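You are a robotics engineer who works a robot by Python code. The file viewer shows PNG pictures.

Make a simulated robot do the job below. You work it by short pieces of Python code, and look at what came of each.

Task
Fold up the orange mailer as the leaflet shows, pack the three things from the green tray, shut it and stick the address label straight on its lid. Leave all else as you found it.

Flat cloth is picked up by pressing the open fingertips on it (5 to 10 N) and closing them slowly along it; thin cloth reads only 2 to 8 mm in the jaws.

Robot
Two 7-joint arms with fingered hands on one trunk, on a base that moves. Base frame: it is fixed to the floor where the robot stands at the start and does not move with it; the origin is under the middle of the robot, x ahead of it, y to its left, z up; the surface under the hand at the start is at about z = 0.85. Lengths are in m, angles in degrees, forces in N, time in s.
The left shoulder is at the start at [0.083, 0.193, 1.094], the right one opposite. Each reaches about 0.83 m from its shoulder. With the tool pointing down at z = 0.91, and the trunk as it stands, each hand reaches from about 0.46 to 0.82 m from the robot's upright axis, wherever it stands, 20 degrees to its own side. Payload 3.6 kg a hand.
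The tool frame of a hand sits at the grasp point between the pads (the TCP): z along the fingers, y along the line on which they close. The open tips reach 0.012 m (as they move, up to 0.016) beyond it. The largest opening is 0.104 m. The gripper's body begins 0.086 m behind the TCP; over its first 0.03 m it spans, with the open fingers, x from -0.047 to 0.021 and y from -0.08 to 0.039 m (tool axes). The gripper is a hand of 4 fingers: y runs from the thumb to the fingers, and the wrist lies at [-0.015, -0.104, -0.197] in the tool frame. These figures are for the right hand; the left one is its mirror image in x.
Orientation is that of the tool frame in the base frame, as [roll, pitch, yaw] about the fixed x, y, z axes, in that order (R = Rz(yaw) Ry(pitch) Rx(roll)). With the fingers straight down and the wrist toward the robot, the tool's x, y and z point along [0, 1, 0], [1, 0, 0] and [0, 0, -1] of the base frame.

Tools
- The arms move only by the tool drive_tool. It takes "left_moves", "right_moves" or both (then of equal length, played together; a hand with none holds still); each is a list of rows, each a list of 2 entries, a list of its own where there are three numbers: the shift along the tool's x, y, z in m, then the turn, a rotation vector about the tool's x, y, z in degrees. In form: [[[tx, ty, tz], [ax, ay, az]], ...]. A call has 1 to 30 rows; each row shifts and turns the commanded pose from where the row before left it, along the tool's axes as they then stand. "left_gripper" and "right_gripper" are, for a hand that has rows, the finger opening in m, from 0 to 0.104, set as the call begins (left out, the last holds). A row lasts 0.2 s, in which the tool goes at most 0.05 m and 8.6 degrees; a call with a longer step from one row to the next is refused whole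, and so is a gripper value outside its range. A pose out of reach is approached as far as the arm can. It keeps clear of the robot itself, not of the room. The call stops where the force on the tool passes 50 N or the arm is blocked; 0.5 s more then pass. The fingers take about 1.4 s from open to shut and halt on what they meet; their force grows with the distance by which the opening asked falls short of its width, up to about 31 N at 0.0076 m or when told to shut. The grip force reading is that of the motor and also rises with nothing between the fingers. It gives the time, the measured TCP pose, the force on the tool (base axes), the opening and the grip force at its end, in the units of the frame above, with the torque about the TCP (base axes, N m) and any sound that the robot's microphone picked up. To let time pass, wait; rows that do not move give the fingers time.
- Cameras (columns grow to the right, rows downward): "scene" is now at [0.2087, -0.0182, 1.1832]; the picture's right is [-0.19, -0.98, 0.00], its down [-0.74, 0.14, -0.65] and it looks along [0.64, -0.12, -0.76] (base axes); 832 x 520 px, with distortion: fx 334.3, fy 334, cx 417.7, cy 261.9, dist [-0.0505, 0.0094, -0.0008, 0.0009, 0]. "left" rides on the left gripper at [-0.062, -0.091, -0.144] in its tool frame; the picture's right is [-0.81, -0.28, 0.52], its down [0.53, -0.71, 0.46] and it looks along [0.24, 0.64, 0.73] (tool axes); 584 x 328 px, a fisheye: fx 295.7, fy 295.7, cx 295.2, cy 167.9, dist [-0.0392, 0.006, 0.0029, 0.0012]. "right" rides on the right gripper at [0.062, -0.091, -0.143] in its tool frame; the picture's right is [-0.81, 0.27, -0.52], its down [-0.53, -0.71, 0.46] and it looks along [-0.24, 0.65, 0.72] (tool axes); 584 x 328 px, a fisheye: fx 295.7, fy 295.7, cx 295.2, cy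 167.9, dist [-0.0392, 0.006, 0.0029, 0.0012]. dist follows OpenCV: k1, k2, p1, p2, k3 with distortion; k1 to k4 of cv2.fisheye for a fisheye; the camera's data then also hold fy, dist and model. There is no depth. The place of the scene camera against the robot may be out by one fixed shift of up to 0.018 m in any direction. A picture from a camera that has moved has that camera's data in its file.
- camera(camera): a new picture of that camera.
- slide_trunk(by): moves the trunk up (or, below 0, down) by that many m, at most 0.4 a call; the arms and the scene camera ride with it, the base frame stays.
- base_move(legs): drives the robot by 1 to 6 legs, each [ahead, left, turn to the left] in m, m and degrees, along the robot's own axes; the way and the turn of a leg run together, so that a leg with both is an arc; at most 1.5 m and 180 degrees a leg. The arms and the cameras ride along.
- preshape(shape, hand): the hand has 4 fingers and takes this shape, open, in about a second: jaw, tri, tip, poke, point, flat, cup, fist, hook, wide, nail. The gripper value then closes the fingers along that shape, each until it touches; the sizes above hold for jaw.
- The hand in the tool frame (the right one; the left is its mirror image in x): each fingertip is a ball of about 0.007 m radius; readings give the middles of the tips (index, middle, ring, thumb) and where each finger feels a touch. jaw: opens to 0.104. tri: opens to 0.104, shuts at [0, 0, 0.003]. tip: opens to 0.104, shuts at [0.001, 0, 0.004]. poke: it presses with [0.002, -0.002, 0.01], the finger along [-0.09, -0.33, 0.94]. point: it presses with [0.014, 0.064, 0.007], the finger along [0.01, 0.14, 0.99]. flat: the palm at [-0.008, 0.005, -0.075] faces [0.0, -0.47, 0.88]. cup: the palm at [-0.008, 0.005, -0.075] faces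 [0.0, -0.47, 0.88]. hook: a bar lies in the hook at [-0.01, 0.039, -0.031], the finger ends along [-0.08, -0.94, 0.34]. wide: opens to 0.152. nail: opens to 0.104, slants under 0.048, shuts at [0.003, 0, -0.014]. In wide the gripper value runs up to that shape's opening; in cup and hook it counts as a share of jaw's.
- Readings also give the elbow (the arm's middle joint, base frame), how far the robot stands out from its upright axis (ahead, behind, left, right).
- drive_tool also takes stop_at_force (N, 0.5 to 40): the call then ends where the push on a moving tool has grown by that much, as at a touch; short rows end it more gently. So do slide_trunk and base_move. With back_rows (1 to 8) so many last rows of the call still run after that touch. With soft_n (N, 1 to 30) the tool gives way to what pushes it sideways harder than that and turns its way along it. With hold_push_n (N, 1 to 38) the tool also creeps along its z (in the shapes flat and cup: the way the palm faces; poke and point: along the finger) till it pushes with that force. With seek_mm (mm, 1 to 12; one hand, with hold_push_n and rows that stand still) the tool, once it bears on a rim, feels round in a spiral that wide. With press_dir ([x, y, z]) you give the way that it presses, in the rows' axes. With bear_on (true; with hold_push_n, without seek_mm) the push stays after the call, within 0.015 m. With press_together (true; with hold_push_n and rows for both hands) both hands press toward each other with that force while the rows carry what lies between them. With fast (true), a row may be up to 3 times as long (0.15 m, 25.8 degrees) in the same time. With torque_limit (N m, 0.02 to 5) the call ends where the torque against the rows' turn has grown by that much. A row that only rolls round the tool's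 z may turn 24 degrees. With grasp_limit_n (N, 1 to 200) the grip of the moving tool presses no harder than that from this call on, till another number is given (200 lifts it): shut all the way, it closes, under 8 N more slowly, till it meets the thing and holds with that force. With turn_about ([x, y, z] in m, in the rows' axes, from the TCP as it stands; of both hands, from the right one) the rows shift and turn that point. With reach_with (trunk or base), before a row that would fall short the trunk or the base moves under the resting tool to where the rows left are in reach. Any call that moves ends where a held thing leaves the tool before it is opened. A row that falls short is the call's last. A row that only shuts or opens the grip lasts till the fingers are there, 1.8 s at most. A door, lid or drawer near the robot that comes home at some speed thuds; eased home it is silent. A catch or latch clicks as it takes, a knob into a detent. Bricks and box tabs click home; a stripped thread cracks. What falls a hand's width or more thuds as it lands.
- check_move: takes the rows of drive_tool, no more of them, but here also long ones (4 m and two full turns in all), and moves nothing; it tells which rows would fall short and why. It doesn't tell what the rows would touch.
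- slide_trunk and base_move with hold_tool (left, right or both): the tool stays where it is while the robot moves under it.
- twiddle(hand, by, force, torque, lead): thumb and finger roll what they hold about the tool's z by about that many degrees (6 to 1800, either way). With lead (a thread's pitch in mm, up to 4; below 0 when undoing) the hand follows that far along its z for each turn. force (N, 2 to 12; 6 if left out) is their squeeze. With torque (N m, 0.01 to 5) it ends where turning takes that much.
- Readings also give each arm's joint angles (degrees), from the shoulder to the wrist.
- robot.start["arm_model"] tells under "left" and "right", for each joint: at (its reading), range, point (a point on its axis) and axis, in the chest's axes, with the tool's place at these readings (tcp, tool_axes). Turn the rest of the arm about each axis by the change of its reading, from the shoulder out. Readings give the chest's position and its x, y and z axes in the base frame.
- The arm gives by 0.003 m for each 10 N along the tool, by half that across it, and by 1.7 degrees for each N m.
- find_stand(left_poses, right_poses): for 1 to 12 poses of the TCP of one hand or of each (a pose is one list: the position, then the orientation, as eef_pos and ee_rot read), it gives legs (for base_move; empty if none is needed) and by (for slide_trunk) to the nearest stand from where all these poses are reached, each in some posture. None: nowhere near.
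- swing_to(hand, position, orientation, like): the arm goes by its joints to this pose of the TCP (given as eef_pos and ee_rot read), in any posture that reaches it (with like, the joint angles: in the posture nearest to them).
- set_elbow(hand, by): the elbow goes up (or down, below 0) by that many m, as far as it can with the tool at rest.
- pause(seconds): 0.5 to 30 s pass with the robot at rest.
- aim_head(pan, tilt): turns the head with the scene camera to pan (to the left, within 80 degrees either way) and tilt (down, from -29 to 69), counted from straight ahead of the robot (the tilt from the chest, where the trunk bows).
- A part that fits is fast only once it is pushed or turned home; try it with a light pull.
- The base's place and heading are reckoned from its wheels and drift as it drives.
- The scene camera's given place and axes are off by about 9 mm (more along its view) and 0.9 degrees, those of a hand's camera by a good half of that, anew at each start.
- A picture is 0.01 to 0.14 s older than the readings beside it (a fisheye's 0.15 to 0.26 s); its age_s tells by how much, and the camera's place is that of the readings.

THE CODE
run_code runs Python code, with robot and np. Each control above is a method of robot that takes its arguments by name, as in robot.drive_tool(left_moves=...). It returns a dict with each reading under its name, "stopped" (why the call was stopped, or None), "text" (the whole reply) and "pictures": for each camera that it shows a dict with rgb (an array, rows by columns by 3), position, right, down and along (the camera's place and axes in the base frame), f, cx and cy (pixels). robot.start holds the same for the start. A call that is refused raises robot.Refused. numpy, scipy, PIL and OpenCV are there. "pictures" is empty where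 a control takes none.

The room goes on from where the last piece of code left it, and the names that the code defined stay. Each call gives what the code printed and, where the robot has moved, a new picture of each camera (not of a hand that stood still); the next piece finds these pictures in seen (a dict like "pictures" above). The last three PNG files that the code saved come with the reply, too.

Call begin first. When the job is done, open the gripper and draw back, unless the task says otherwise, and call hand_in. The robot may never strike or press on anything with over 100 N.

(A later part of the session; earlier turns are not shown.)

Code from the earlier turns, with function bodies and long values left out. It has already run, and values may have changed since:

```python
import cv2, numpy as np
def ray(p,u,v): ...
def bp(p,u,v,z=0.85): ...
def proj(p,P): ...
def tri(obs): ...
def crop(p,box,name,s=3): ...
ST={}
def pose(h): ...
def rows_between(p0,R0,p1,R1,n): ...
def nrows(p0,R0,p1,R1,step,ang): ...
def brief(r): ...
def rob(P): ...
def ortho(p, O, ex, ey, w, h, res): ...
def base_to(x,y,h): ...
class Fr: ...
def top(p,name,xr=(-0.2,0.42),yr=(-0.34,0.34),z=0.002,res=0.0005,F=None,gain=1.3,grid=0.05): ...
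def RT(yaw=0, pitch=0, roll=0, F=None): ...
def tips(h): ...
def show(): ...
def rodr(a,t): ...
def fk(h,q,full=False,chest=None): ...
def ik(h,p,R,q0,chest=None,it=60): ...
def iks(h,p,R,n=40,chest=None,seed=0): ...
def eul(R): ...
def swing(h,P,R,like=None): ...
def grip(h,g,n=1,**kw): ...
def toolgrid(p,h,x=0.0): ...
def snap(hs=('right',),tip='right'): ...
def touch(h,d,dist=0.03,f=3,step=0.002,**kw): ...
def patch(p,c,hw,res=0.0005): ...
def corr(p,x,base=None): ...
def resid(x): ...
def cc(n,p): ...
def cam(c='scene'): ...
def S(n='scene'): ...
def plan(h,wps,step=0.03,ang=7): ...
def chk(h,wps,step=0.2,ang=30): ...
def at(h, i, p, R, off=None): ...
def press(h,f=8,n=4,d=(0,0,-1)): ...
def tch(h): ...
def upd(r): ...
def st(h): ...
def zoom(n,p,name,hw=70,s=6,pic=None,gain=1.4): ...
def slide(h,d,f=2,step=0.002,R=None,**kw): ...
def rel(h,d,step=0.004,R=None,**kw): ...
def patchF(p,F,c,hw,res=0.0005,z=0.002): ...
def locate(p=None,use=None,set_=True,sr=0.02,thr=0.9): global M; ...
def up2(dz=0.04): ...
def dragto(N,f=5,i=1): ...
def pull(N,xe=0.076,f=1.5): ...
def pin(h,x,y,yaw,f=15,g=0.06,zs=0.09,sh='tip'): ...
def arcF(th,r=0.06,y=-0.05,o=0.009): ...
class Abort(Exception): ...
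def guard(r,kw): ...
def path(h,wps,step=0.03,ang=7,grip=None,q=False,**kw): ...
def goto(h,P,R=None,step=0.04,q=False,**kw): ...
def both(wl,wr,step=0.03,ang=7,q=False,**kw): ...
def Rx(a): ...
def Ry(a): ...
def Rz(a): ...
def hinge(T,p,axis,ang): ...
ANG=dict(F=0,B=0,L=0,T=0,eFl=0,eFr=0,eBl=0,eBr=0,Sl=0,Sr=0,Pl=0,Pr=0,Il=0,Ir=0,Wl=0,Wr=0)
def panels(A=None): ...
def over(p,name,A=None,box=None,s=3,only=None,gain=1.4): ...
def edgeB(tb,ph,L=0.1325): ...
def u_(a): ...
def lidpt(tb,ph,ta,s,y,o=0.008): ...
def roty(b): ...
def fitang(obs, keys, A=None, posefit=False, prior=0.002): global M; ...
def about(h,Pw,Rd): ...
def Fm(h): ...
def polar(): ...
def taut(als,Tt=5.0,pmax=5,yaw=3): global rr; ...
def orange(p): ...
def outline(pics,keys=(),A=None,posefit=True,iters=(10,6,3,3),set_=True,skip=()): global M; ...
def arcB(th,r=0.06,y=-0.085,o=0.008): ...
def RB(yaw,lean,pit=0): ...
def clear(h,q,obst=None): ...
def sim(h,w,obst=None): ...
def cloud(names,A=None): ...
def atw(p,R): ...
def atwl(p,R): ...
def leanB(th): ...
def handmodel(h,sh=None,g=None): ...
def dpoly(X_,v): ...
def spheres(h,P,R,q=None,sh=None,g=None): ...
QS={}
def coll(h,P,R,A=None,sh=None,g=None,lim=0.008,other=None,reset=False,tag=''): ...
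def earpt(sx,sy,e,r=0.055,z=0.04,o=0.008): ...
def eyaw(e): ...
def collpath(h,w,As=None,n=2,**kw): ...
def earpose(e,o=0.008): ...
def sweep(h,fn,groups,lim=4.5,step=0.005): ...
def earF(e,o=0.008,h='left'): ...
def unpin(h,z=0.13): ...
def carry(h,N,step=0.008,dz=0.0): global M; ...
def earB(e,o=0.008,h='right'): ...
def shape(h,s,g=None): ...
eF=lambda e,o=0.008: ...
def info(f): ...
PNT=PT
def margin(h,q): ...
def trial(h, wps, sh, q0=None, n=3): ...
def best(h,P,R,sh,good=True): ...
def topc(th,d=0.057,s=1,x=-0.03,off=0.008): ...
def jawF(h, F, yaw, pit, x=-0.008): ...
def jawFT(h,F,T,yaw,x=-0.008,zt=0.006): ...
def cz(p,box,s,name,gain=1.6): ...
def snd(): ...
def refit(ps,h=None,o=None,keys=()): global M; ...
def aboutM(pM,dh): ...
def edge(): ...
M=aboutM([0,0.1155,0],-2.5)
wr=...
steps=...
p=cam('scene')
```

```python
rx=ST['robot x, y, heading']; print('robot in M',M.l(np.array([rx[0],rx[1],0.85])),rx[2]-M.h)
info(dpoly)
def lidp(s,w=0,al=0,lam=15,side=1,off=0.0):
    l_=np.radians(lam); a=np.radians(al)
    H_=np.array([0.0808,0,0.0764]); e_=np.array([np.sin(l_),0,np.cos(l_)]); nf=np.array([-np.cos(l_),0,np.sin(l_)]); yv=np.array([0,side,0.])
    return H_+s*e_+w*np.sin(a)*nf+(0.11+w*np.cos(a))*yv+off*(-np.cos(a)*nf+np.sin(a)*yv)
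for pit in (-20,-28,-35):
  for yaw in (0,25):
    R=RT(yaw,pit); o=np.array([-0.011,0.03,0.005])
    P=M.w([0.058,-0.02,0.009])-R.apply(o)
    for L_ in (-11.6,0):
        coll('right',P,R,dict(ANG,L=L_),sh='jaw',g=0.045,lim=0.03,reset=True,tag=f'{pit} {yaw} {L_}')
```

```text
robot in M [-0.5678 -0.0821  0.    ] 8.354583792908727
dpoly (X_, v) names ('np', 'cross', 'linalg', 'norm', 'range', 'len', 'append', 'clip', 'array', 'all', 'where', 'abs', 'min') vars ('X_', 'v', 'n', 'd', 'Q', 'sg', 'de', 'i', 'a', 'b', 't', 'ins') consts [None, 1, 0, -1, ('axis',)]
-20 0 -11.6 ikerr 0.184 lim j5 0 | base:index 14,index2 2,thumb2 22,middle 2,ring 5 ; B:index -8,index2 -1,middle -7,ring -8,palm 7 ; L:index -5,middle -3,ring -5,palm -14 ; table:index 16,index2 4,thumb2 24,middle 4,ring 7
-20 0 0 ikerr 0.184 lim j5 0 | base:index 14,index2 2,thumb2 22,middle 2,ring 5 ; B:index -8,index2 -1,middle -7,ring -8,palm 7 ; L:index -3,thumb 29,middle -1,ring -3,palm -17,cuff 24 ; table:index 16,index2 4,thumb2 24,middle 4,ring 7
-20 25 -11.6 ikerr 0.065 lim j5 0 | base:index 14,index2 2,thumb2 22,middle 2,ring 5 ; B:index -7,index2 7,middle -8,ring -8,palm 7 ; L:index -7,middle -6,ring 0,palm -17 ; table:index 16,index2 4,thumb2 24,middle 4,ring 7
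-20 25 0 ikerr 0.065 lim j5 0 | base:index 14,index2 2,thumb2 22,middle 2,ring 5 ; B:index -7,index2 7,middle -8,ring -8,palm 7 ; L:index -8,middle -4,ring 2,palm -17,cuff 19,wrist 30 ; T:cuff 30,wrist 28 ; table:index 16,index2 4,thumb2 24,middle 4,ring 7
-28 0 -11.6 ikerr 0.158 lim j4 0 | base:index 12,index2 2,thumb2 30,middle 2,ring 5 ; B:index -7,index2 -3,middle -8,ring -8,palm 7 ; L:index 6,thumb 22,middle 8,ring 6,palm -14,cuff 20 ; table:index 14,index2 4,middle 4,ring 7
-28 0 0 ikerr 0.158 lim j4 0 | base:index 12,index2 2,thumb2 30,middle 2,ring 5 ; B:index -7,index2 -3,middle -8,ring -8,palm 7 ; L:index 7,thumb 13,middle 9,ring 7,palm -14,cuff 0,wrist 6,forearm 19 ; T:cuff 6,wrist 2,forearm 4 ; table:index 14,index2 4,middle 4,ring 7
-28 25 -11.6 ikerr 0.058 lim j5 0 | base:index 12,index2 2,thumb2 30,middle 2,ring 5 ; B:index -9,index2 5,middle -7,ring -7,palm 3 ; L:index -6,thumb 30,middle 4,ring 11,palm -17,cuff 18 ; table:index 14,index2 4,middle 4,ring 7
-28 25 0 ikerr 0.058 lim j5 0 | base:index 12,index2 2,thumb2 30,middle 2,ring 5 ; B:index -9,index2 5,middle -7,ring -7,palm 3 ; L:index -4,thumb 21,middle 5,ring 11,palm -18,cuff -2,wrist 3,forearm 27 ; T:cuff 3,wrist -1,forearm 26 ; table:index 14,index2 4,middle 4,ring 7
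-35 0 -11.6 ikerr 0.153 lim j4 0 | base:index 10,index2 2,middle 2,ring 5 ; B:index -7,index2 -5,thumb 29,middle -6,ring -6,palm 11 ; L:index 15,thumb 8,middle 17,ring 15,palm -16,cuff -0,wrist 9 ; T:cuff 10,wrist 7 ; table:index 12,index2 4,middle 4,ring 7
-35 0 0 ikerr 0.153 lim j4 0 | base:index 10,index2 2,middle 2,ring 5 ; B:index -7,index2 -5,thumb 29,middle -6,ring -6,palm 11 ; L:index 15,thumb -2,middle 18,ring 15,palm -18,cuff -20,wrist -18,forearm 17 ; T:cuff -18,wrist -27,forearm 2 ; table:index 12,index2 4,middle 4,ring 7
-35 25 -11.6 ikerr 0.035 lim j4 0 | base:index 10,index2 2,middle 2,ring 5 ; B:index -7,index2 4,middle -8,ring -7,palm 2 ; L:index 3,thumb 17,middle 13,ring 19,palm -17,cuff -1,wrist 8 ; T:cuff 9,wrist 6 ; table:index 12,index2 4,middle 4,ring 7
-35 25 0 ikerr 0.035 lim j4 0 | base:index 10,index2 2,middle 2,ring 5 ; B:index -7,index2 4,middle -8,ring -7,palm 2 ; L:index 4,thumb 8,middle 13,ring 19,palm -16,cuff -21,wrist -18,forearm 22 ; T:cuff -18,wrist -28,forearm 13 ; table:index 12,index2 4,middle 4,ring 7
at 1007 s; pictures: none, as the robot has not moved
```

```python
both([(M.w([-0.12,0.22,0.2]),RT(-70,15))],[(M.w([-0.12,-0.2,0.2]),RT(70,10))])
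t=M.w([-0.48,0.0,0]); base_to(t[0],t[1],M.h+1)
p=cam('scene'); refit([p],keys=('B','L')); edge(); show()
Rp=RB(85,7,0)
for x_ in (0.012,0.02):
    coll('right',M.w([x_,0.0,0.012]),Rp,sh='tip',g=0.06,lim=0.03,reset=True)
print(QS['right'])
WW=[(lidp(0.078,0.052,0,15,1,0.03),-95,25),(lidp(0.078,0.052,0,15,1,0.008),-95,25),(lidp(0.078,0.052,30,8,1,0.008),-90,25),(lidp(0.078,0.052,60,8,1,0.008),-80,25),(lidp(0.078,0.052,90,15,1,0.008),-70,25),(lidp(0.078,0.052,115,15,1,0.008),-60,25)]
for i,(w,al,L_) in enumerate(zip(WW,(0,0,30,60,90,115),(-11.6,-11.6,-4.6,-4.6,-11.6,-11.6))):
    coll('left',*PNT('left',*w),dict(ANG,Wl=al,L=L_),sh='point',lim=0.012,reset=(i==0),tag=str(np.round(w[0],3)),other=(M.w([0.016,0,0.012]),Rp)); print(np.round(QS['left']))
```

```text
t1011
 l p[0.4978, 0.0456, 1.0516] r[164.7, 0.0, 19.1] F[0.4, -0.4, -0.9] w0.0587 g0.0
 r p[0.4856, -0.373, 1.0498] r[170.1, 0.2, 158.8] F[0.4, -0.4, -0.5] w0.0380 g0.1
[0.043, -0.2452, 7.0]
{} pose [ 1.   3.9 -0.3] n [313] med 0.74
{'B': 86.4, 'L': -11.5} pose [-0.1 -0.   0. ] n [312] med 0.88
{'B': 86.4, 'L': -11.5} pose [ 0. -0. -0.] n [310] med 0.9
[ 0.5194 -0.1927  0.85  ] 5.71
(-0.071, -0.276, 0) inside edge by 0.0074 [-0.1637 -0.1448  0.    ]
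(0, 0, 0) inside edge by 0.118 [-0.0423  0.113   0.    ]
(-0.0765, -0.119, 0) inside edge by 0.0249 [-0.1397  0.0104  0.    ]
(-0.0765, 0.119, 0) inside edge by 0.0596 [-0.0951  0.2442  0.    ]
left tip M [0.0022 0.2393 0.2016] z [ 0.06 -0.26 -0.96] y [ 0.22 -0.94  0.26] q [85.8, 65.8, -47.0, 95.0, 121.3, -74.3, -54.7] elb [-0.29  0.47  0.29]
right jaw M [-0.0516 -0.176   0.1998] z [ 0.08  0.15 -0.99] y [0.45 0.88 0.17] q [61.2, 64.0, -18.0, 124.9, -84.4, 72.8, 164.5] elb [-0.3  -0.47  0.25]
 ikerr 0.000 lim j7 29 | base:index 15,index2 -0,thumb 23,thumb2 0 ; B:ring 17,palm 16 ; L:ring 17,palm 13,cuff 23,wrist 18 ; T:wrist 25 ; Wr:wrist 18 ; table:index 17,index2 2,thumb 25,thumb2 2
 ikerr 0.000 lim j7 31 | base:index 15,index2 -0,thumb 23,thumb2 0 ; B:middle 28,ring 10,palm 10 ; L:middle 28,ring 9,palm 6,cuff 16,wrist 10 ; T:wrist 17 ; Wr:cuff 24,wrist 11 ; table:index 17,index2 2,thumb 25,thumb2 2
[  75.1648   22.3786  -51.3011   82.763  -102.0382   77.5713  141.401 ]
[0.13  0.162 0.144] ikerr 0.030 lim j5 10 | 
[ 108.   25.  -93.   15.  154.  -97. -106.]
[0.109 0.162 0.15 ] ikerr 0.013 lim j5 9 | Wl:index -3,index2 -2
[ 108.   25.  -95.   15.  155.  -99. -106.]
[0.073 0.159 0.156] ikerr 0.000 lim j5 9 | Wl:index 4,index2 1
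[109.  45. -95.  52. 155. -80. -97.]
[0.051 0.143 0.159] ikerr 0.000 lim j5 11 | Wl:index 8,index2 1
[110.  58. -96.  78. 153. -59. -87.]
[0.051 0.118 0.165] ikerr 0.000 lim j5 15 | Wl:index 10,index2 1
[113.  64. -99.  94. 149. -42. -75.]
[0.052 0.095 0.165] ikerr 0.000 lim j5 26 | Wl:index2 1
[ 119.   67. -107.  107.  138.  -24.  -59.]
at 1011 s; pictures: scene, right, left
```

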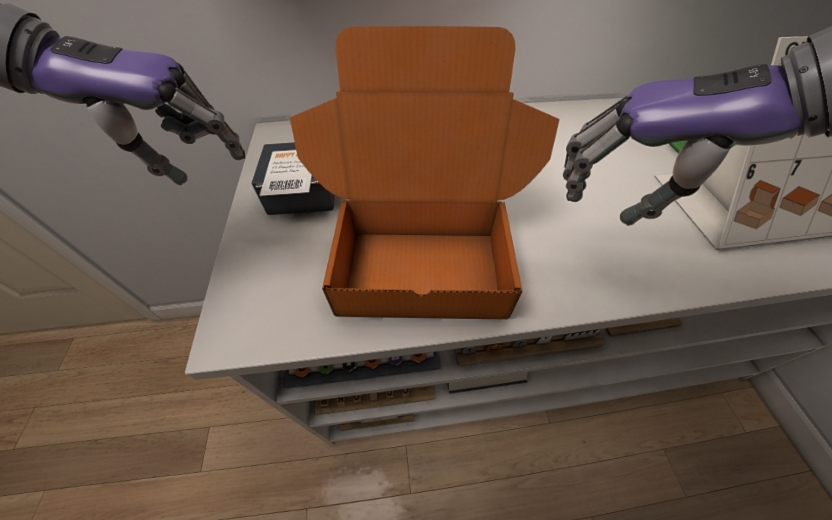

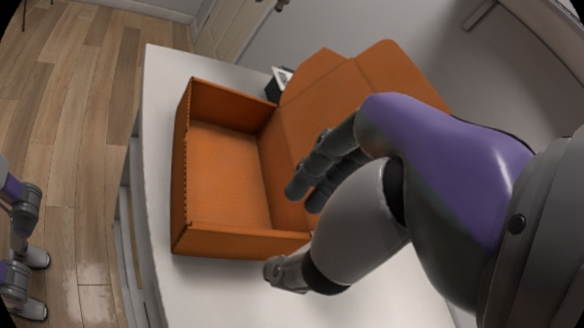

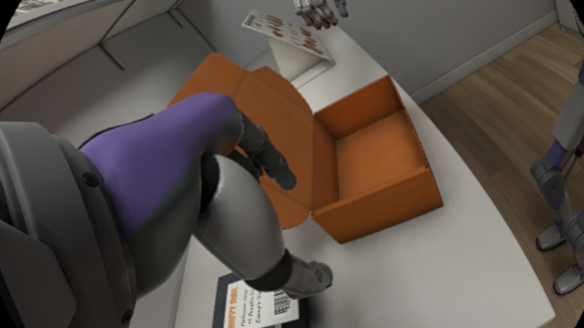

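```python
ps_=S('scene'); cz(ps_,(315,190,535,325),5,'a.png',1.9)
pr=S('right'); cz(pr,(175,70,305,150),8,'b.png',2.4)
pl=S('left'); cz(pl,(320,65,450,170),8,'c.png',2.4)
```

```text
at 1011 s; pictures: a.png, b.png, c.png
```

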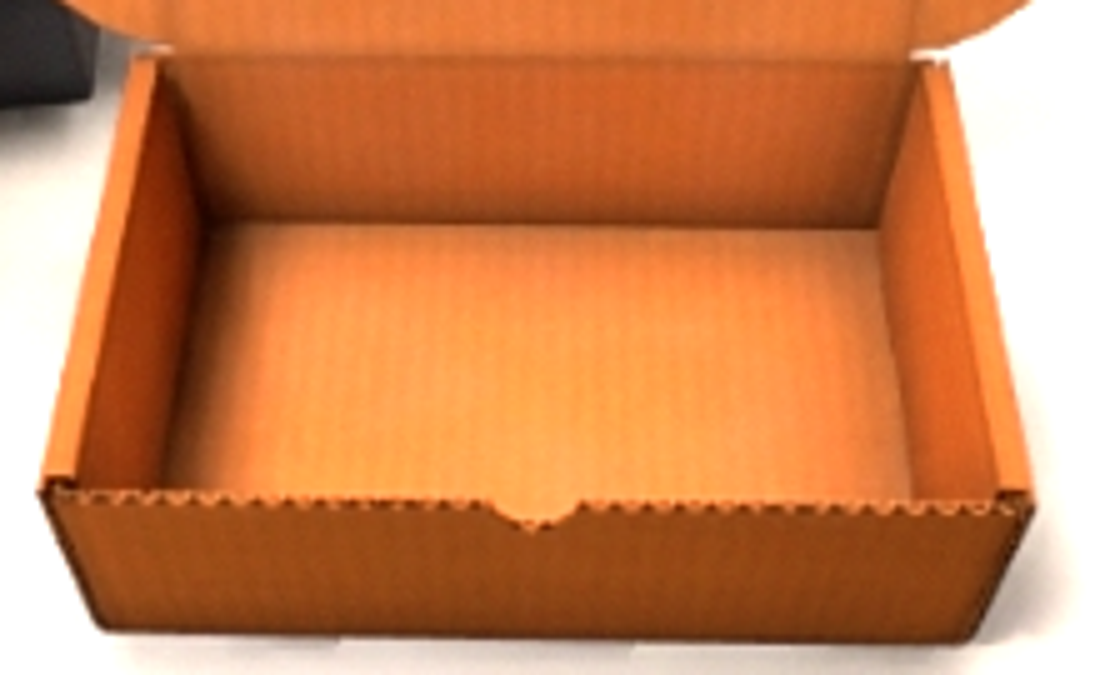

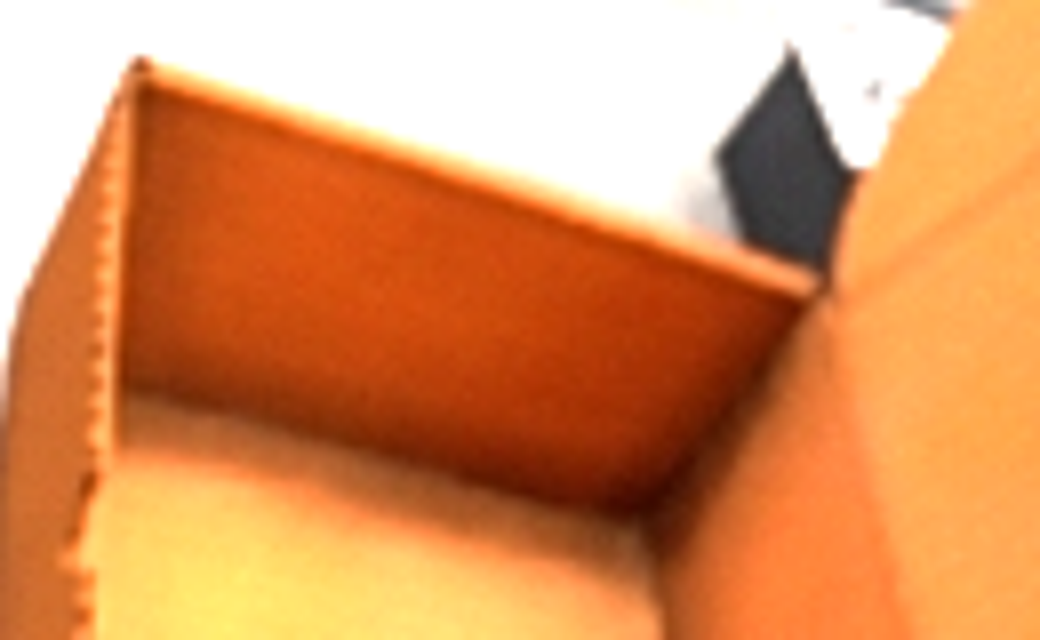

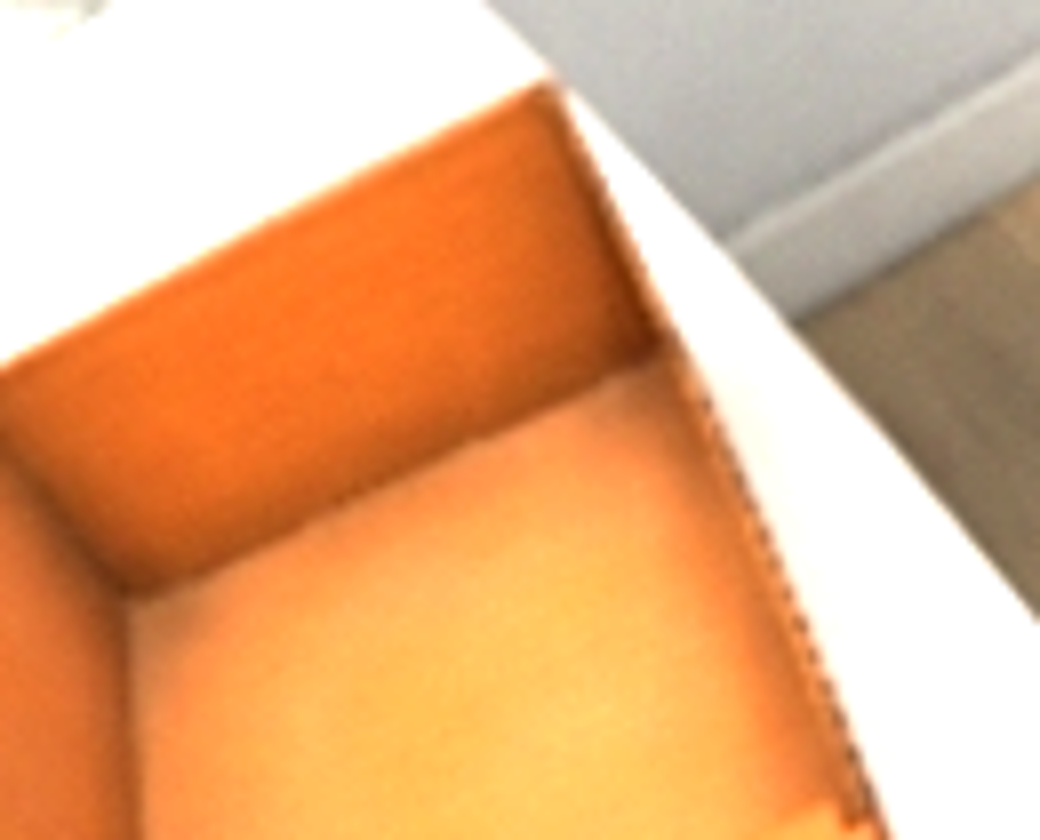

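```python
shape('right','tip',0.06); shape('left','point')
path('right',[(M.w([-0.01,-0.08,0.16]),RT(80,5))])
t=M.w([-0.43,0.0,0]); base_to(t[0],t[1],M.h+1)
p=cam('scene'); refit([p],keys=('B','L')); show()
def pin2(h,x,y,R,f=22):
    path(h,[(M.w([x-0.01,y,0.12]),R),(M.w([x,y,0.022]),R)],step=0.02)
    touch(h,(0,0,-1),0.014,3,0.001); press(h,f); press(h,f); st(h)
pin2('right',0.017,0.0,RB(85,7,0))
app=[PNT('left',(0.06,0.235,0.19),-85,22),PNT('left',(0.125,0.215,0.16),-92,22),PNT('left',lidp(0.078,0.052,0,15,1,0.025),-92,22)]
collpath('left',app,other=pose('right')); chk('left',app)
```

```text
t1019
 l p[0.5477, 0.0537, 1.0509] r[164.7, 0.0, 19.1] F[1.4, -0.2, 0.8] w0.0000 g0.1
 r p[0.568, -0.2654, 1.0105] r[174.8, 0.0, 175.8] F[0.4, 0.1, 0.3] w0.0601 g0.2
[0.0931, -0.2382, 7.1]
{} pose [0.3 0.1 0. ] n [283] med 1.2
{'B': 85.7, 'L': -10.9} pose [-0.1 -0.   0. ] n [284] med 1.06
{'B': 85.7, 'L': -10.9} pose [-0.  0.  0.] n [285] med 1.05
[ 0.5196 -0.1926  0.85  ] 5.78
left point M [0.0527 0.2423 0.2009] z [ 0.06 -0.26 -0.96] y [ 0.22 -0.94  0.26] q [85.7, 65.8, -47.0, 95.0, 121.3, -74.3, -54.7] elb [-0.24  0.47  0.29]
right tip M [ 0.0408 -0.0773  0.1605] z [ 0.02  0.09 -1.  ] y [0.17 0.98 0.09] q [77.1, 40.6, -37.2, 109.6, -92.6, 83.1, 154.8] elb [-0.15 -0.38  0.21]
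right tips [[0.0199, 0.0376, 0.0114], [0.0132, -0.0374, 0.0109]] touch [[0.0183, 0.0402, 0.0029], None, None, [0.0179, -0.0402, 0.0037]] F [-1.4 -4.4 22. ] w 0.0592 g 0.1 |  []
0:0.5 ikerr 0.000 lim j6 35 | 
0:1.0 ikerr 0.000 lim j6 27 | 
1:0.5 ikerr 0.000 lim j6 21 | 
1:1.0 ikerr 0.000 lim j6 14 | 
2:0.5 ikerr 0.000 lim j6 18 | 
2:1.0 ikerr 0.000 lim j6 22 | 
every row is in reach
left fingertips at the last pose, as now bent (base frame): [[0.63, -0.018, 0.995], [0.648, 0.069, 1.022], [0.663, 0.075, 1.026], [0.623, 0.021, 1.008]]
at 1026 s; pictures: scene, right, left
```

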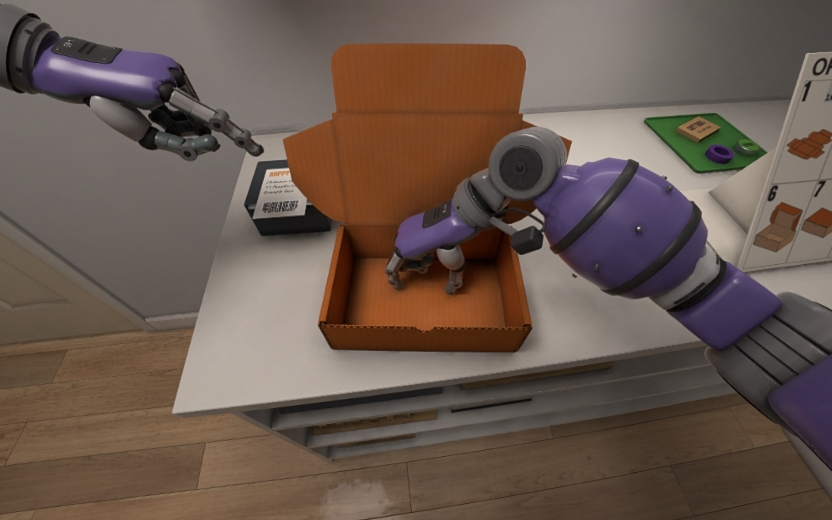

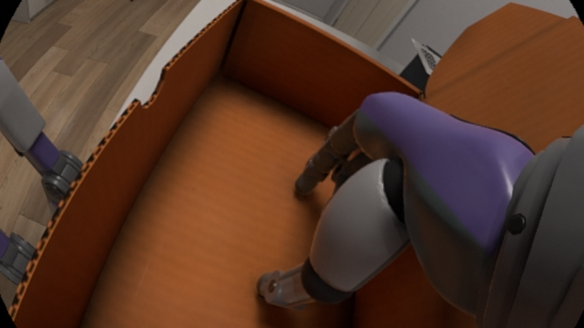

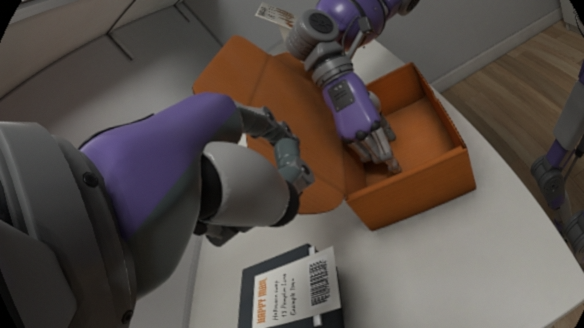

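```python
path('left',app,step=0.015,ang=4); st('left')
for al,lam,yaw in [(0,14,-92),(12,10,-92),(25,8,-90),(40,8,-86),(55,8,-82)]:
    path('left',[PNT('left',lidp(0.078,0.050,al,lam,1,0.008),yaw,22)],step=0.004,ang=3); st('left')
    if np.linalg.norm(Fm('left'))>6: break
st('right')
```

```text
left tips [[0.1269, 0.1636, 0.1453], [0.1245, 0.2032, 0.1585]] touch [None, None, None, None] F [-0.7  0.6 -0.3] w 0.0 g 0.1 |  []
left tips [[0.1094, 0.1587, 0.149], [0.1068, 0.1984, 0.1622]] touch [[0.1046, 0.1751, 0.1772], None, None, None] F [ 0.2 -0.3  0.7] w 0.0 g 0.1 |  []
left tips [[0.0926, 0.1605, 0.1559], [0.0891, 0.2004, 0.1686]] touch [[0.085, 0.1708, 0.1722], None, None, None] F [ 1.8  0.7 -0.1] w 0.0 g 0.1 |  []
left tips [[0.08, 0.1594, 0.1573], [0.0752, 0.1991, 0.1703]] touch [[0.0725, 0.1659, 0.1721], None, None, None] F [ 1.   0.6 -0.7] w 0.0961 g 0.1 |  []
left tips [[0.0686, 0.1568, 0.156], [0.0611, 0.1947, 0.1687]] touch [[0.0648, 0.1498, 0.1541], None, None, None] F [ 3.3  2.2 -0.4] w 0.0961 g 0.0 |  []
left tips [[0.0547, 0.1448, 0.1604], [0.0453, 0.1841, 0.1739]] touch [[0.0504, 0.1377, 0.1576], None, None, None] F [ 1.7  2.5 -0.7] w 0.0 g 0.1 |  []
right tips [[0.0213, 0.0399, 0.0116], [0.015, -0.0358, 0.0118]] touch [[0.0201, 0.0425, 0.0028], None, None, [0.0196, -0.0387, 0.0032]] F [-0.8  1.1 22.1] w 0.0592 g 0.2 |  []
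at 1038 s; pictures: scene, right, left
```

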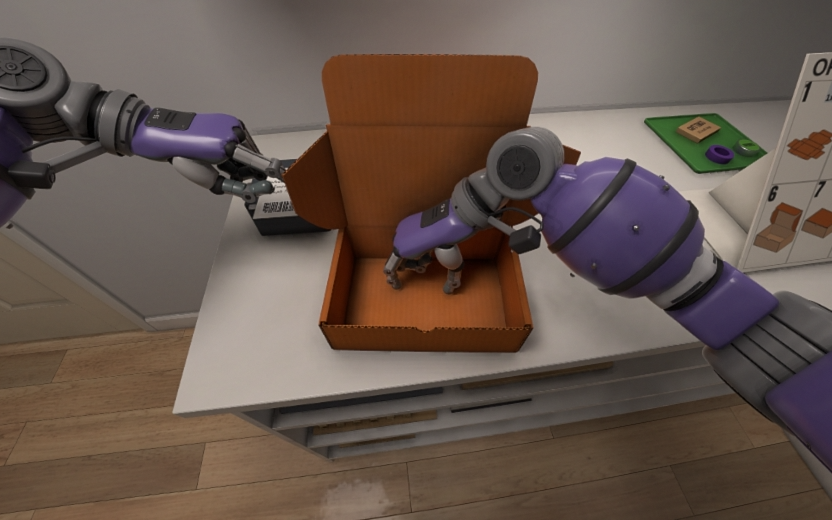

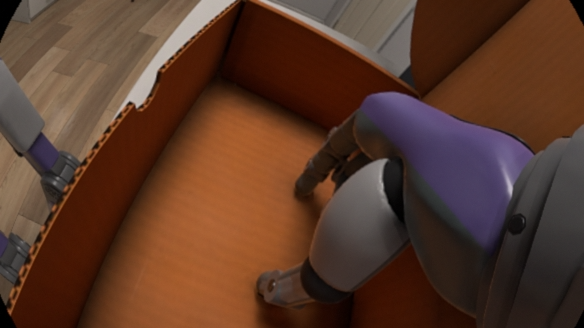

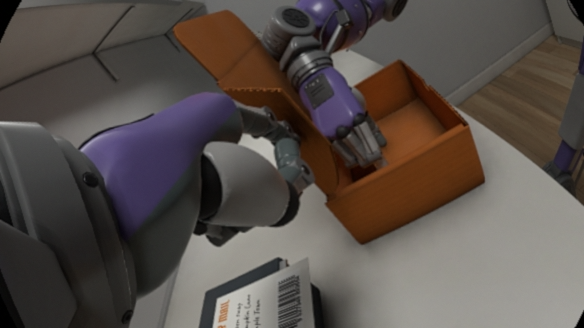

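```python
for al,lam,yaw in [(70,9,-80),(85,11,-76),(100,13,-70),(113,15,-64)]:
    path('left',[PNT('left',lidp(0.078,0.050,al,lam,1,0.008),yaw,22)],step=0.004,ang=3); st('left')
    if np.linalg.norm(Fm('left'))>6: break
p1=cam('scene'); p2=cam('left')
A=dict(ANG,Wl=112,L=-11); outline([p1,p2],keys=('Wl','L'),A=A,posefit=False); over(p1,'o.png',box=(270,90,450,260),s=5)
path('left',[PNT('left',lidp(0.078,0.050,al,14,1,0.008),yaw,22) for al,yaw in [(100,-70),(85,-74),(70,-76)]]+[PNT('left',(0.04,0.18,0.17),-76,22)],step=0.005,ang=3); st('left')
p1=cam('scene'); p2=cam('left')
A=dict(ANG,Wl=85,L=-11); outline([p1,p2],keys=('Wl','L'),A=A,posefit=False); over(p1,'o2.png',box=(270,90,450,260),s=5)
```

```text
left tips [[0.0511, 0.133, 0.1608], [0.0403, 0.1721, 0.1739]] touch [[0.0473, 0.1263, 0.1585], None, None, None] F [ 0.8  3.4 -0.2] w 0.0 g 0.1 |  []
left tips [[0.0469, 0.1234, 0.1614], [0.0331, 0.1598, 0.1754]] touch [[0.0444, 0.1149, 0.1592], None, None, None] F [ 0.5  2.  -1. ] w 0.0961 g 0.0 |  []
left tips [[0.0508, 0.1132, 0.1633], [0.0334, 0.1481, 0.1772]] touch [[0.0477, 0.1048, 0.161], None, None, None] F [ 0.   2.  -0.2] w 0.0961 g 0.0 |  []
left tips [[0.0534, 0.0954, 0.168], [0.0319, 0.1299, 0.1801]] touch [[0.059, 0.0897, 0.1645], None, None, None] F [-0.   2.5  0.8] w 0.0001 g 0.0 |  []
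{'Wl': 104.9, 'L': -6.5} pose [] n [307, 269] med 0.92
box (270, 90, 450, 260) scale 5
left tips [[0.0429, 0.1821, 0.1688], [0.029, 0.219, 0.1829]] touch [None, None, None, None] F [ 0.2 -0.   0.1] w 0.0961 g 0.0 |  []
{'Wl': 77.9, 'L': -8.3} pose [] n [261, 251] med 0.73
box (270, 90, 450, 260) scale 5
at 1048 s; pictures: scene, left, o.png, o2.png
```

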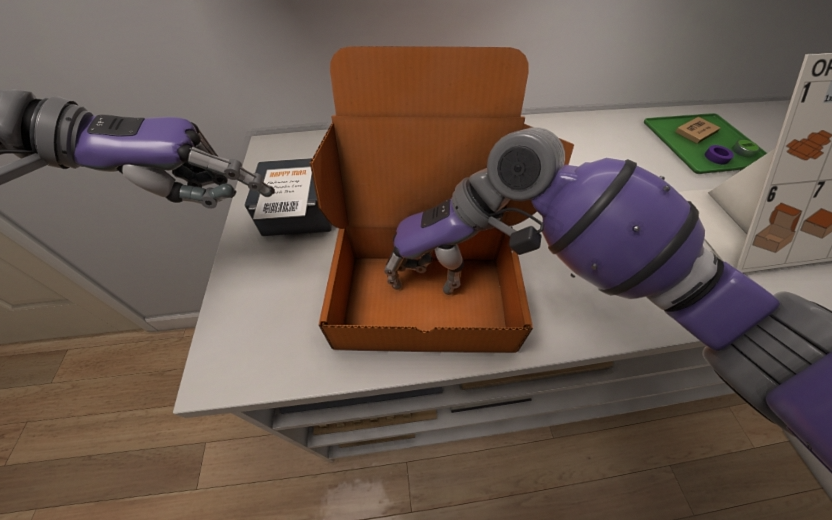

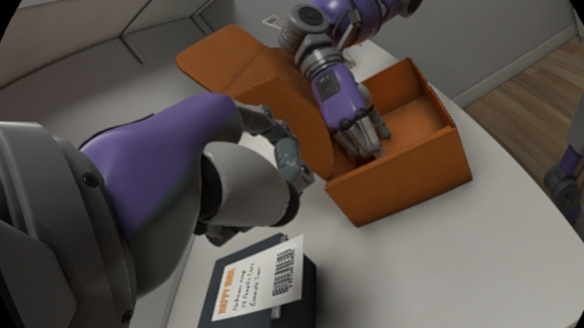

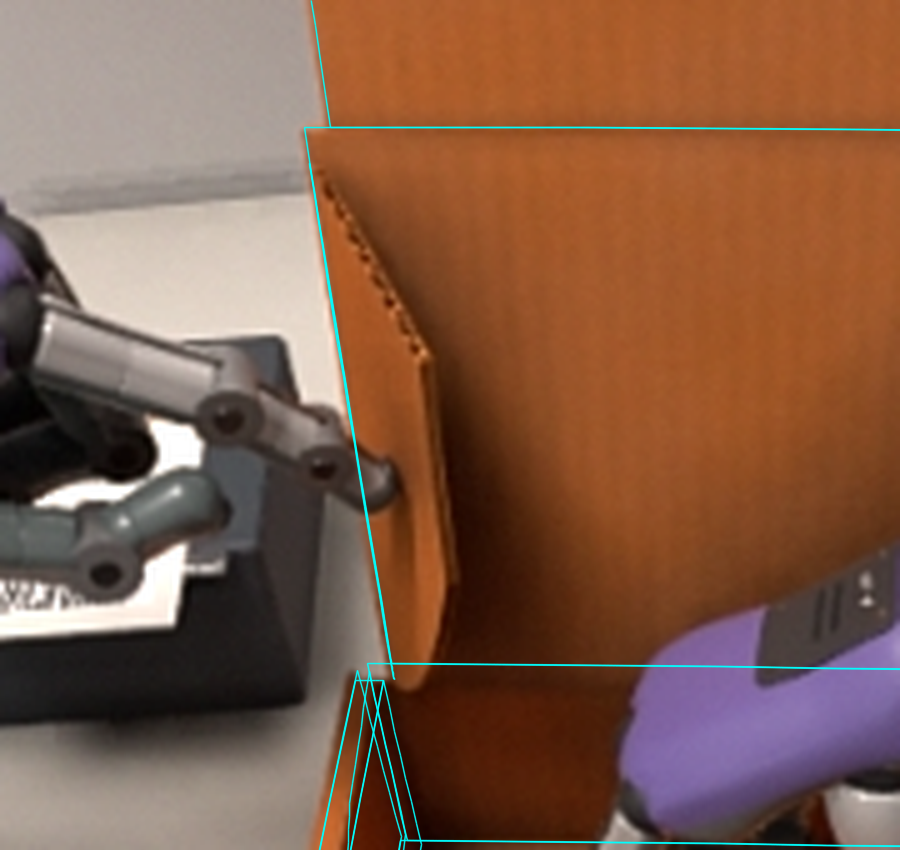

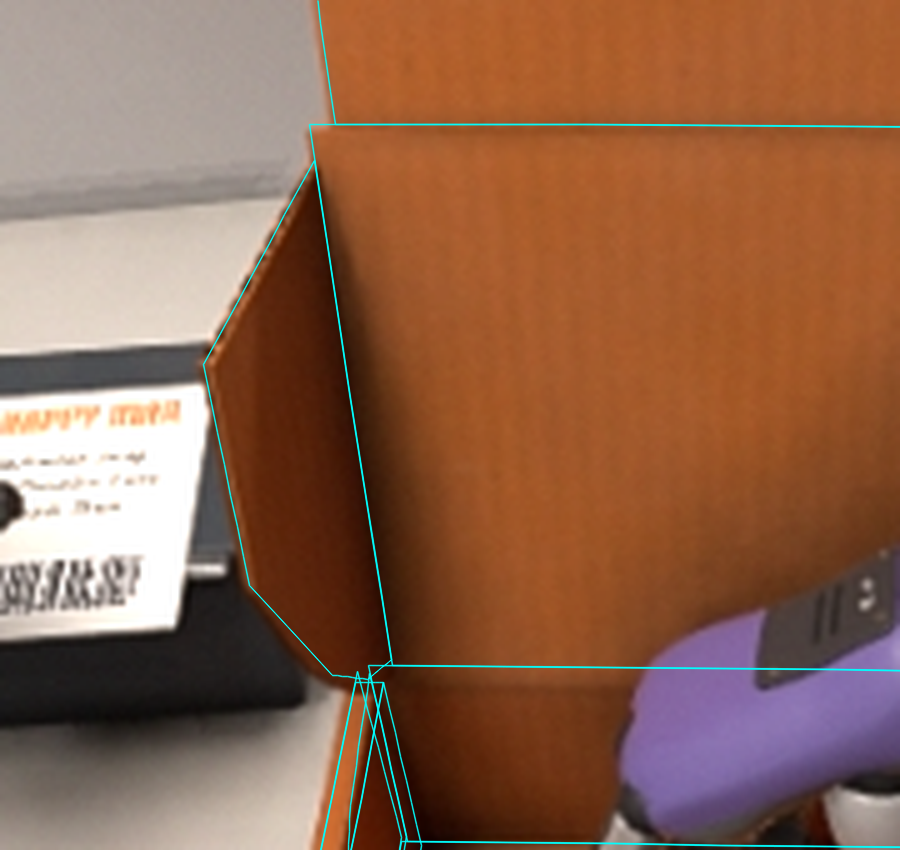

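```python
def wingang(h,side,lam=12):
    t=tch(h)[0]
    if t is None: return None
    t=np.array(t); l_=np.radians(lam); nf=np.array([-np.cos(l_),0,np.sin(l_)])
    d=t-np.array([0.079,0,0.0764])
    return round(float(np.degrees(np.arctan2(d@nf,side*t[1]-0.11))),1)
path('left',[PNT('left',lidp(0.078,0.050,al,13,1,0.008),yaw,22) for al,yaw in [(70,-76),(85,-74),(100,-70),(113,-64)]],step=0.005,ang=3); st('left'); print(wingang('left',1))
path('left',[PNT('left',lidp(0.078,0.052,124,13,1,0.008),-56,22)]*2,step=0.003,ang=3); st('left'); print(wingang('left',1))
p1=cam('scene'); cz(p1,(270,90,450,260),5,'a.png',1.4)
path('left',[PNT('left',lidp(0.078,0.050,al,13,1,0.008),yaw,22) for al,yaw in [(110,-64),(95,-70),(78,-76)]]+[PNT('left',(0.04,0.18,0.17),-76,22)],step=0.005,ang=3); st('left')
p1=cam('scene'); p2=cam('left')
A=dict(ANG,Wl=88,B=89,L=-13); outline([p1,p2],keys=('Wl','L'),A=A,posefit=False); over(p1,'o2.png',box=(270,90,450,260),s=5)
```

```text
left tips [[0.0508, 0.1017, 0.1643], [0.0291, 0.1354, 0.1781]] touch [[0.0552, 0.0968, 0.1631], None, None, None] F [ 0.3  0.8 -0.5] w 0.0961 g 0.2 |  []
107.7
left tips [[0.0522, 0.088, 0.1648], [0.0259, 0.1194, 0.1774]] touch [[0.0589, 0.0836, 0.1621], None, None, None] F [-1.3  1.9 -1.2] w 0.0001 g 0.0 |  []
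125.2
left tips [[0.0444, 0.1784, 0.171], [0.0303, 0.2167, 0.184]] touch [None, None, None, None] F [-1.1 -0.1 -0.4] w 0.0959 g 0.1 |  []
{'Wl': 88.6, 'L': -13.5} pose [] n [265, 212] med 1.08
box (270, 90, 450, 260) scale 5
at 1059 s; pictures: scene, a.png, o2.png
```

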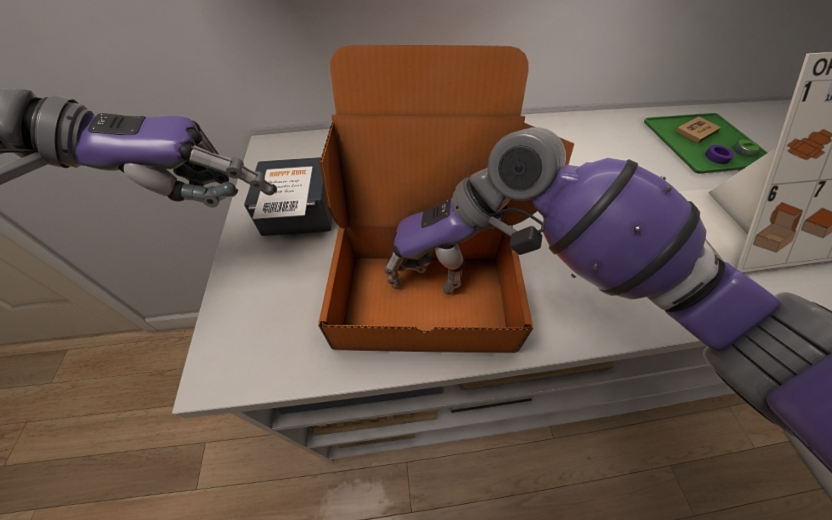

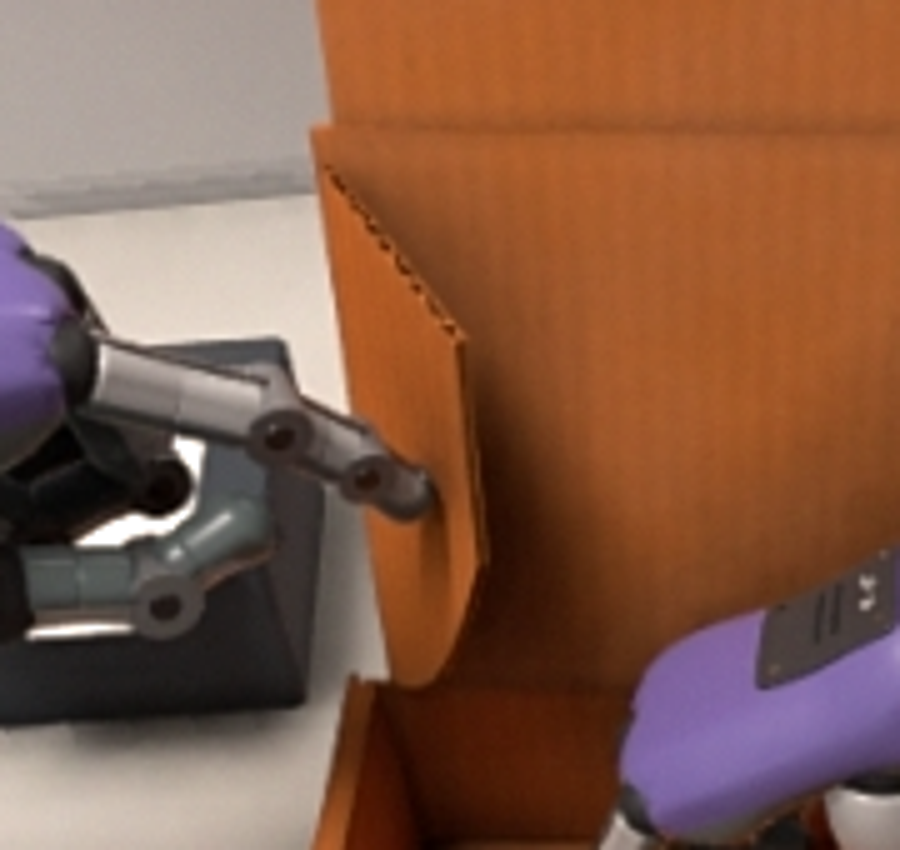

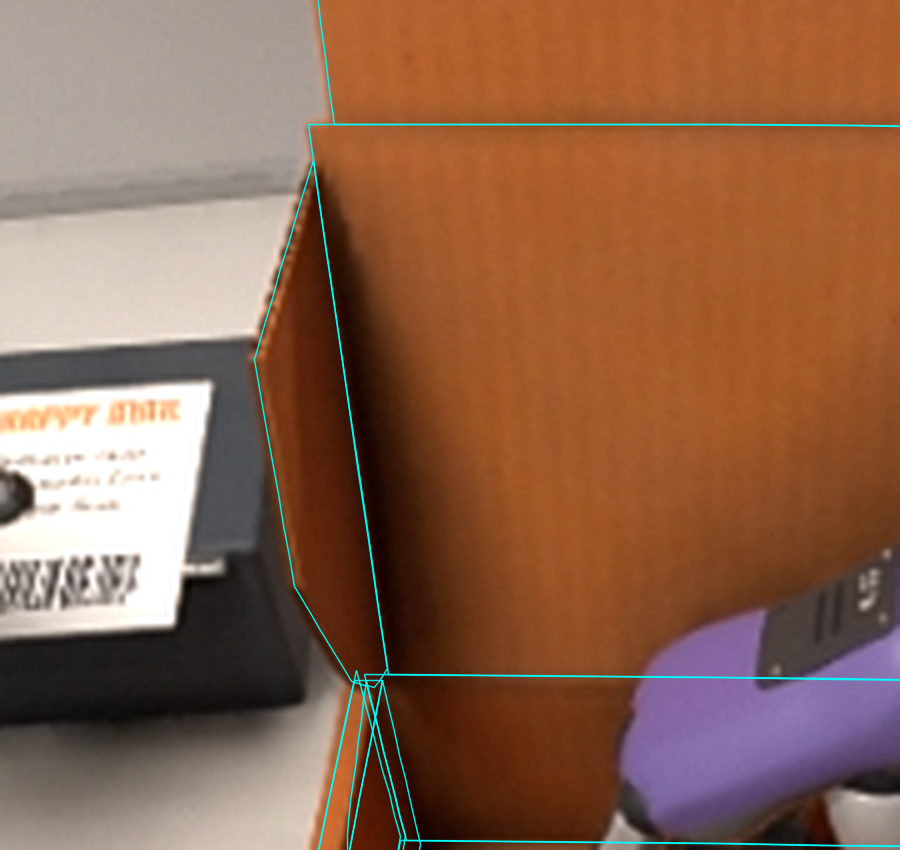

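```python
ANG.update(B=89.5,L=-14,Wl=88.6)
def dists(h,P,R,names,A,sh,g,q=None):
    N_,C,r_=spheres(h,P,R,q,sh,g)
    X_=np.array([M.l(c) for c in C]); PP=panels(A); out={}
    for n in names:
        d=dpoly(X_,np.array(PP[n]))-r_; i=int(d.argmin()); out[n]=(float(d[i]),N_[i],X_[i])
    return out
res=[]
q0=np.array(ST['left_joint angles'])
for yaw in (-90,-75,-60):
  for pit in (0,-10,-20):
    for lean in (0,8,16):
      for y_ in (-0.02,0.0,0.02):
        for x_ in (0.0,0.015,0.03):
            R=RB(yaw,lean,pit); o=np.array([-0.003,0.028,0.004])
            P=M.w([x_,y_-0.028,0.009])-R.apply(o)
            D=dists('left',P,R,('L','T','Wl','B','Il'),ANG,'tip',0.042)
            if not(0.003<D['L'][0]<0.016) or D['Wl'][0]<0.006 or D['B'][0]<0.004 or D['T'][0]<0.008: continue
            D2=dists('left',P,R,('Wr',),dict(ANG,Wr=128),'tip',0.042)
            if D2['Wr'][0]<0.006: continue
            D3=dists('left',P,R,('L','Wl','T'),dict(ANG,L=-5),'tip',0.042)
            q,e=ik('left',P,R,q0)
            if e>0.002: continue
            res.append((yaw,pit,lean,x_,y_,round(D['L'][0],3),round(D['Wl'][0],3),round(D2['Wr'][0],3),D3['L'][1],round(D3['L'][0],3),round(float(D3['L'][2][2]),3),round(float(margin('left',q)[0]))))
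for r_ in res: print(r_)
```

```text
(-90, -10, 0, 0.03, -0.02, 0.003, 0.015, 0.012, 'wrist', -0.009, 0.23, 44)
(-90, -10, 8, 0.0, -0.02, 0.012, 0.014, 0.014, 'wrist', -0.01, 0.225, 41)
(-90, -20, 8, 0.0, 0.0, 0.013, 0.036, 0.019, 'wrist', -0.01, 0.238, 33)
(-90, -20, 8, 0.0, 0.02, 0.013, 0.018, 0.037, 'wrist', -0.01, 0.238, 33)
(-75, -20, 0, 0.015, -0.02, 0.011, 0.057, 0.006, 'palm', 0.009, 0.099, 37)
(-75, -20, 0, 0.015, 0.0, 0.011, 0.039, 0.024, 'palm', 0.009, 0.099, 37)
(-75, -20, 0, 0.015, 0.02, 0.011, 0.022, 0.041, 'palm', 0.009, 0.099, 36)
(-75, -20, 8, 0.0, -0.02, 0.013, 0.054, 0.009, 'wrist', 0.005, 0.24, 34)
(-75, -20, 8, 0.0, 0.0, 0.013, 0.035, 0.027, 'wrist', 0.005, 0.24, 34)
(-75, -20, 8, 0.0, 0.02, 0.013, 0.017, 0.043, 'wrist', 0.005, 0.24, 34)
(-60, 0, 0, 0.03, -0.02, 0.008, 0.02, 0.032, 'ring0', 0.007, 0.093, 34)
(-60, 0, 0, 0.03, 0.0, 0.008, 0.012, 0.048, 'ring0', 0.007, 0.093, 33)
(-60, 0, 0, 0.03, 0.02, 0.008, 0.008, 0.065, 'ring0', 0.007, 0.093, 32)
(-60, 0, 8, 0.015, -0.02, 0.011, 0.01, 0.033, 'palm', 0.009, 0.099, 37)
(-60, -10, 0, 0.015, -0.02, 0.016, 0.041, 0.024, 'palm', 0.014, 0.103, 36)
(-60, -10, 0, 0.015, 0.0, 0.016, 0.028, 0.04, 'palm', 0.014, 0.103, 34)
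(-60, -10, 0, 0.015, 0.02, 0.016, 0.018, 0.056, 'palm', 0.014, 0.103, 33)
(-60, -10, 8, 0.015, -0.02, 0.003, 0.025, 0.019, 'palm', 0.001, 0.097, 43)
(-60, -10, 8, 0.015, 0.0, 0.003, 0.009, 0.035, 'palm', 0.001, 0.097, 41)
(-60, -10, 16, 0.0, -0.02, 0.005, 0.02, 0.022, 'palm', 0.003, 0.09, 41)
(-60, -20, 0, 0.015, -0.02, 0.008, 0.063, 0.011, 'palm', 0.005, 0.099, 35)
(-60, -20, 0, 0.015, 0.0, 0.008, 0.046, 0.027, 'palm', 0.005, 0.099, 35)
(-60, -20, 0, 0.015, 0.02, 0.008, 0.03, 0.042, 'palm', 0.005, 0.099, 36)
(-60, -20, 8, 0.0, -0.02, 0.009, 0.058, 0.014, 'palm', 0.008, 0.093, 34)
(-60, -20, 8, 0.0, 0.0, 0.009, 0.04, 0.03, 'palm', 0.008, 0.093, 34)
(-60, -20, 8, 0.0, 0.02, 0.009, 0.022, 0.044, 'palm', 0.008, 0.093, 34)
at 1059 s; pictures: none, as the robot has not moved
```

```python
path('left',[PNT('left',(-0.04,0.2,0.2),-76,15)],step=0.02)
p0,R0=pose('right')
path('right',[(p0+M.v([-0.003,0,0.012]),R0)],step=0.006)
path('right',[(M.w([-0.01,0.0,0.11]),RB(85,3,0)),(M.w([-0.02,-0.12,0.17]),RT(82,12)),(M.w([0.0,-0.27,0.2]),RT(82,22))],step=0.025)
shape('right','point'); shape('left','tip',0.042)
R=RB(-90,8,-14); o=np.array([-0.003,0.028,0.004]); P=M.w([0.004,-0.036,0.009])-R.apply(o)
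wl=[(M.w([-0.08,0.08,0.19]),RB(-85,0,-5)),(P+M.v([-0.035,0,0.11]),RB(-90,0,-14)),(P+M.v([-0.01,0,0.04]),R),(P+M.v([0,0,0.011]),R)]
collpath('left',wl,lim=0.012,other=pose('right')); chk('left',wl)
app=[PNT('right',(0.06,-0.235,0.19),85,22),PNT('right',(0.125,-0.215,0.16),92,22),PNT('right',lidp(0.078,0.052,0,15,-1,0.025),92,22)]
collpath('right',app,lim=0.03); chk('right',app); sim('right',app)
```

```text
0:0.5 ikerr 0.000 lim j4 17 | 
0:1.0 ikerr 0.000 lim j4 13 | 
1:0.5 ikerr 0.000 lim j4 21 | 
1:1.0 ikerr 0.000 lim j6 27 | 
2:0.5 ikerr 0.000 lim j6 29 | 
2:1.0 ikerr 0.000 lim j6 31 | Wl:forearm -1
3:0.5 ikerr 0.000 lim j6 32 | Wl:forearm -10
3:1.0 ikerr 0.000 lim j6 33 | base:index2 12 ; L:wrist 11 ; T:wrist 11 ; Wl:forearm -21
every row is in reach
left fingertips at the last pose, as now bent (base frame): [[0.531, -0.228, 0.871], [0.545, -0.208, 0.926], [0.562, -0.205, 0.932], [0.527, -0.173, 0.885]]
0:0.5 ikerr 0.000 lim j6 25 | 
0:1.0 ikerr 0.000 lim j6 19 | 
1:0.5 ikerr 0.000 lim j6 14 | leaflet:wrist 23
1:1.0 ikerr 0.000 lim j6 9 | leaflet:wrist -4
2:0.5 ikerr 0.000 lim j6 13 | Wr:index 26,index2 24 ; leaflet:wrist 19
2:1.0 ikerr 0.000 lim j6 16 | Wr:index 18,index2 20,thumb2 27
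every row is in reach
right fingertips at the last pose, as now bent (base frame): [[0.662, -0.342, 0.997], [0.698, -0.424, 1.023], [0.713, -0.427, 1.028], [0.665, -0.382, 1.01]]
(np.float64(0.071), np.float64(0.0), [70.0, 55.0, -19.0, 75.0, -64.0, 97.0, 109.0])
(np.float64(0.001), np.float64(0.0), [90.0, 38.0, -31.0, 39.0, -76.0, 106.0, 91.0])
(np.float64(0.01), np.float64(0.0), [84.0, 36.0, -30.0, 52.0, -75.0, 99.0, 98.0])
at 1072 s; pictures: scene, right, left
```

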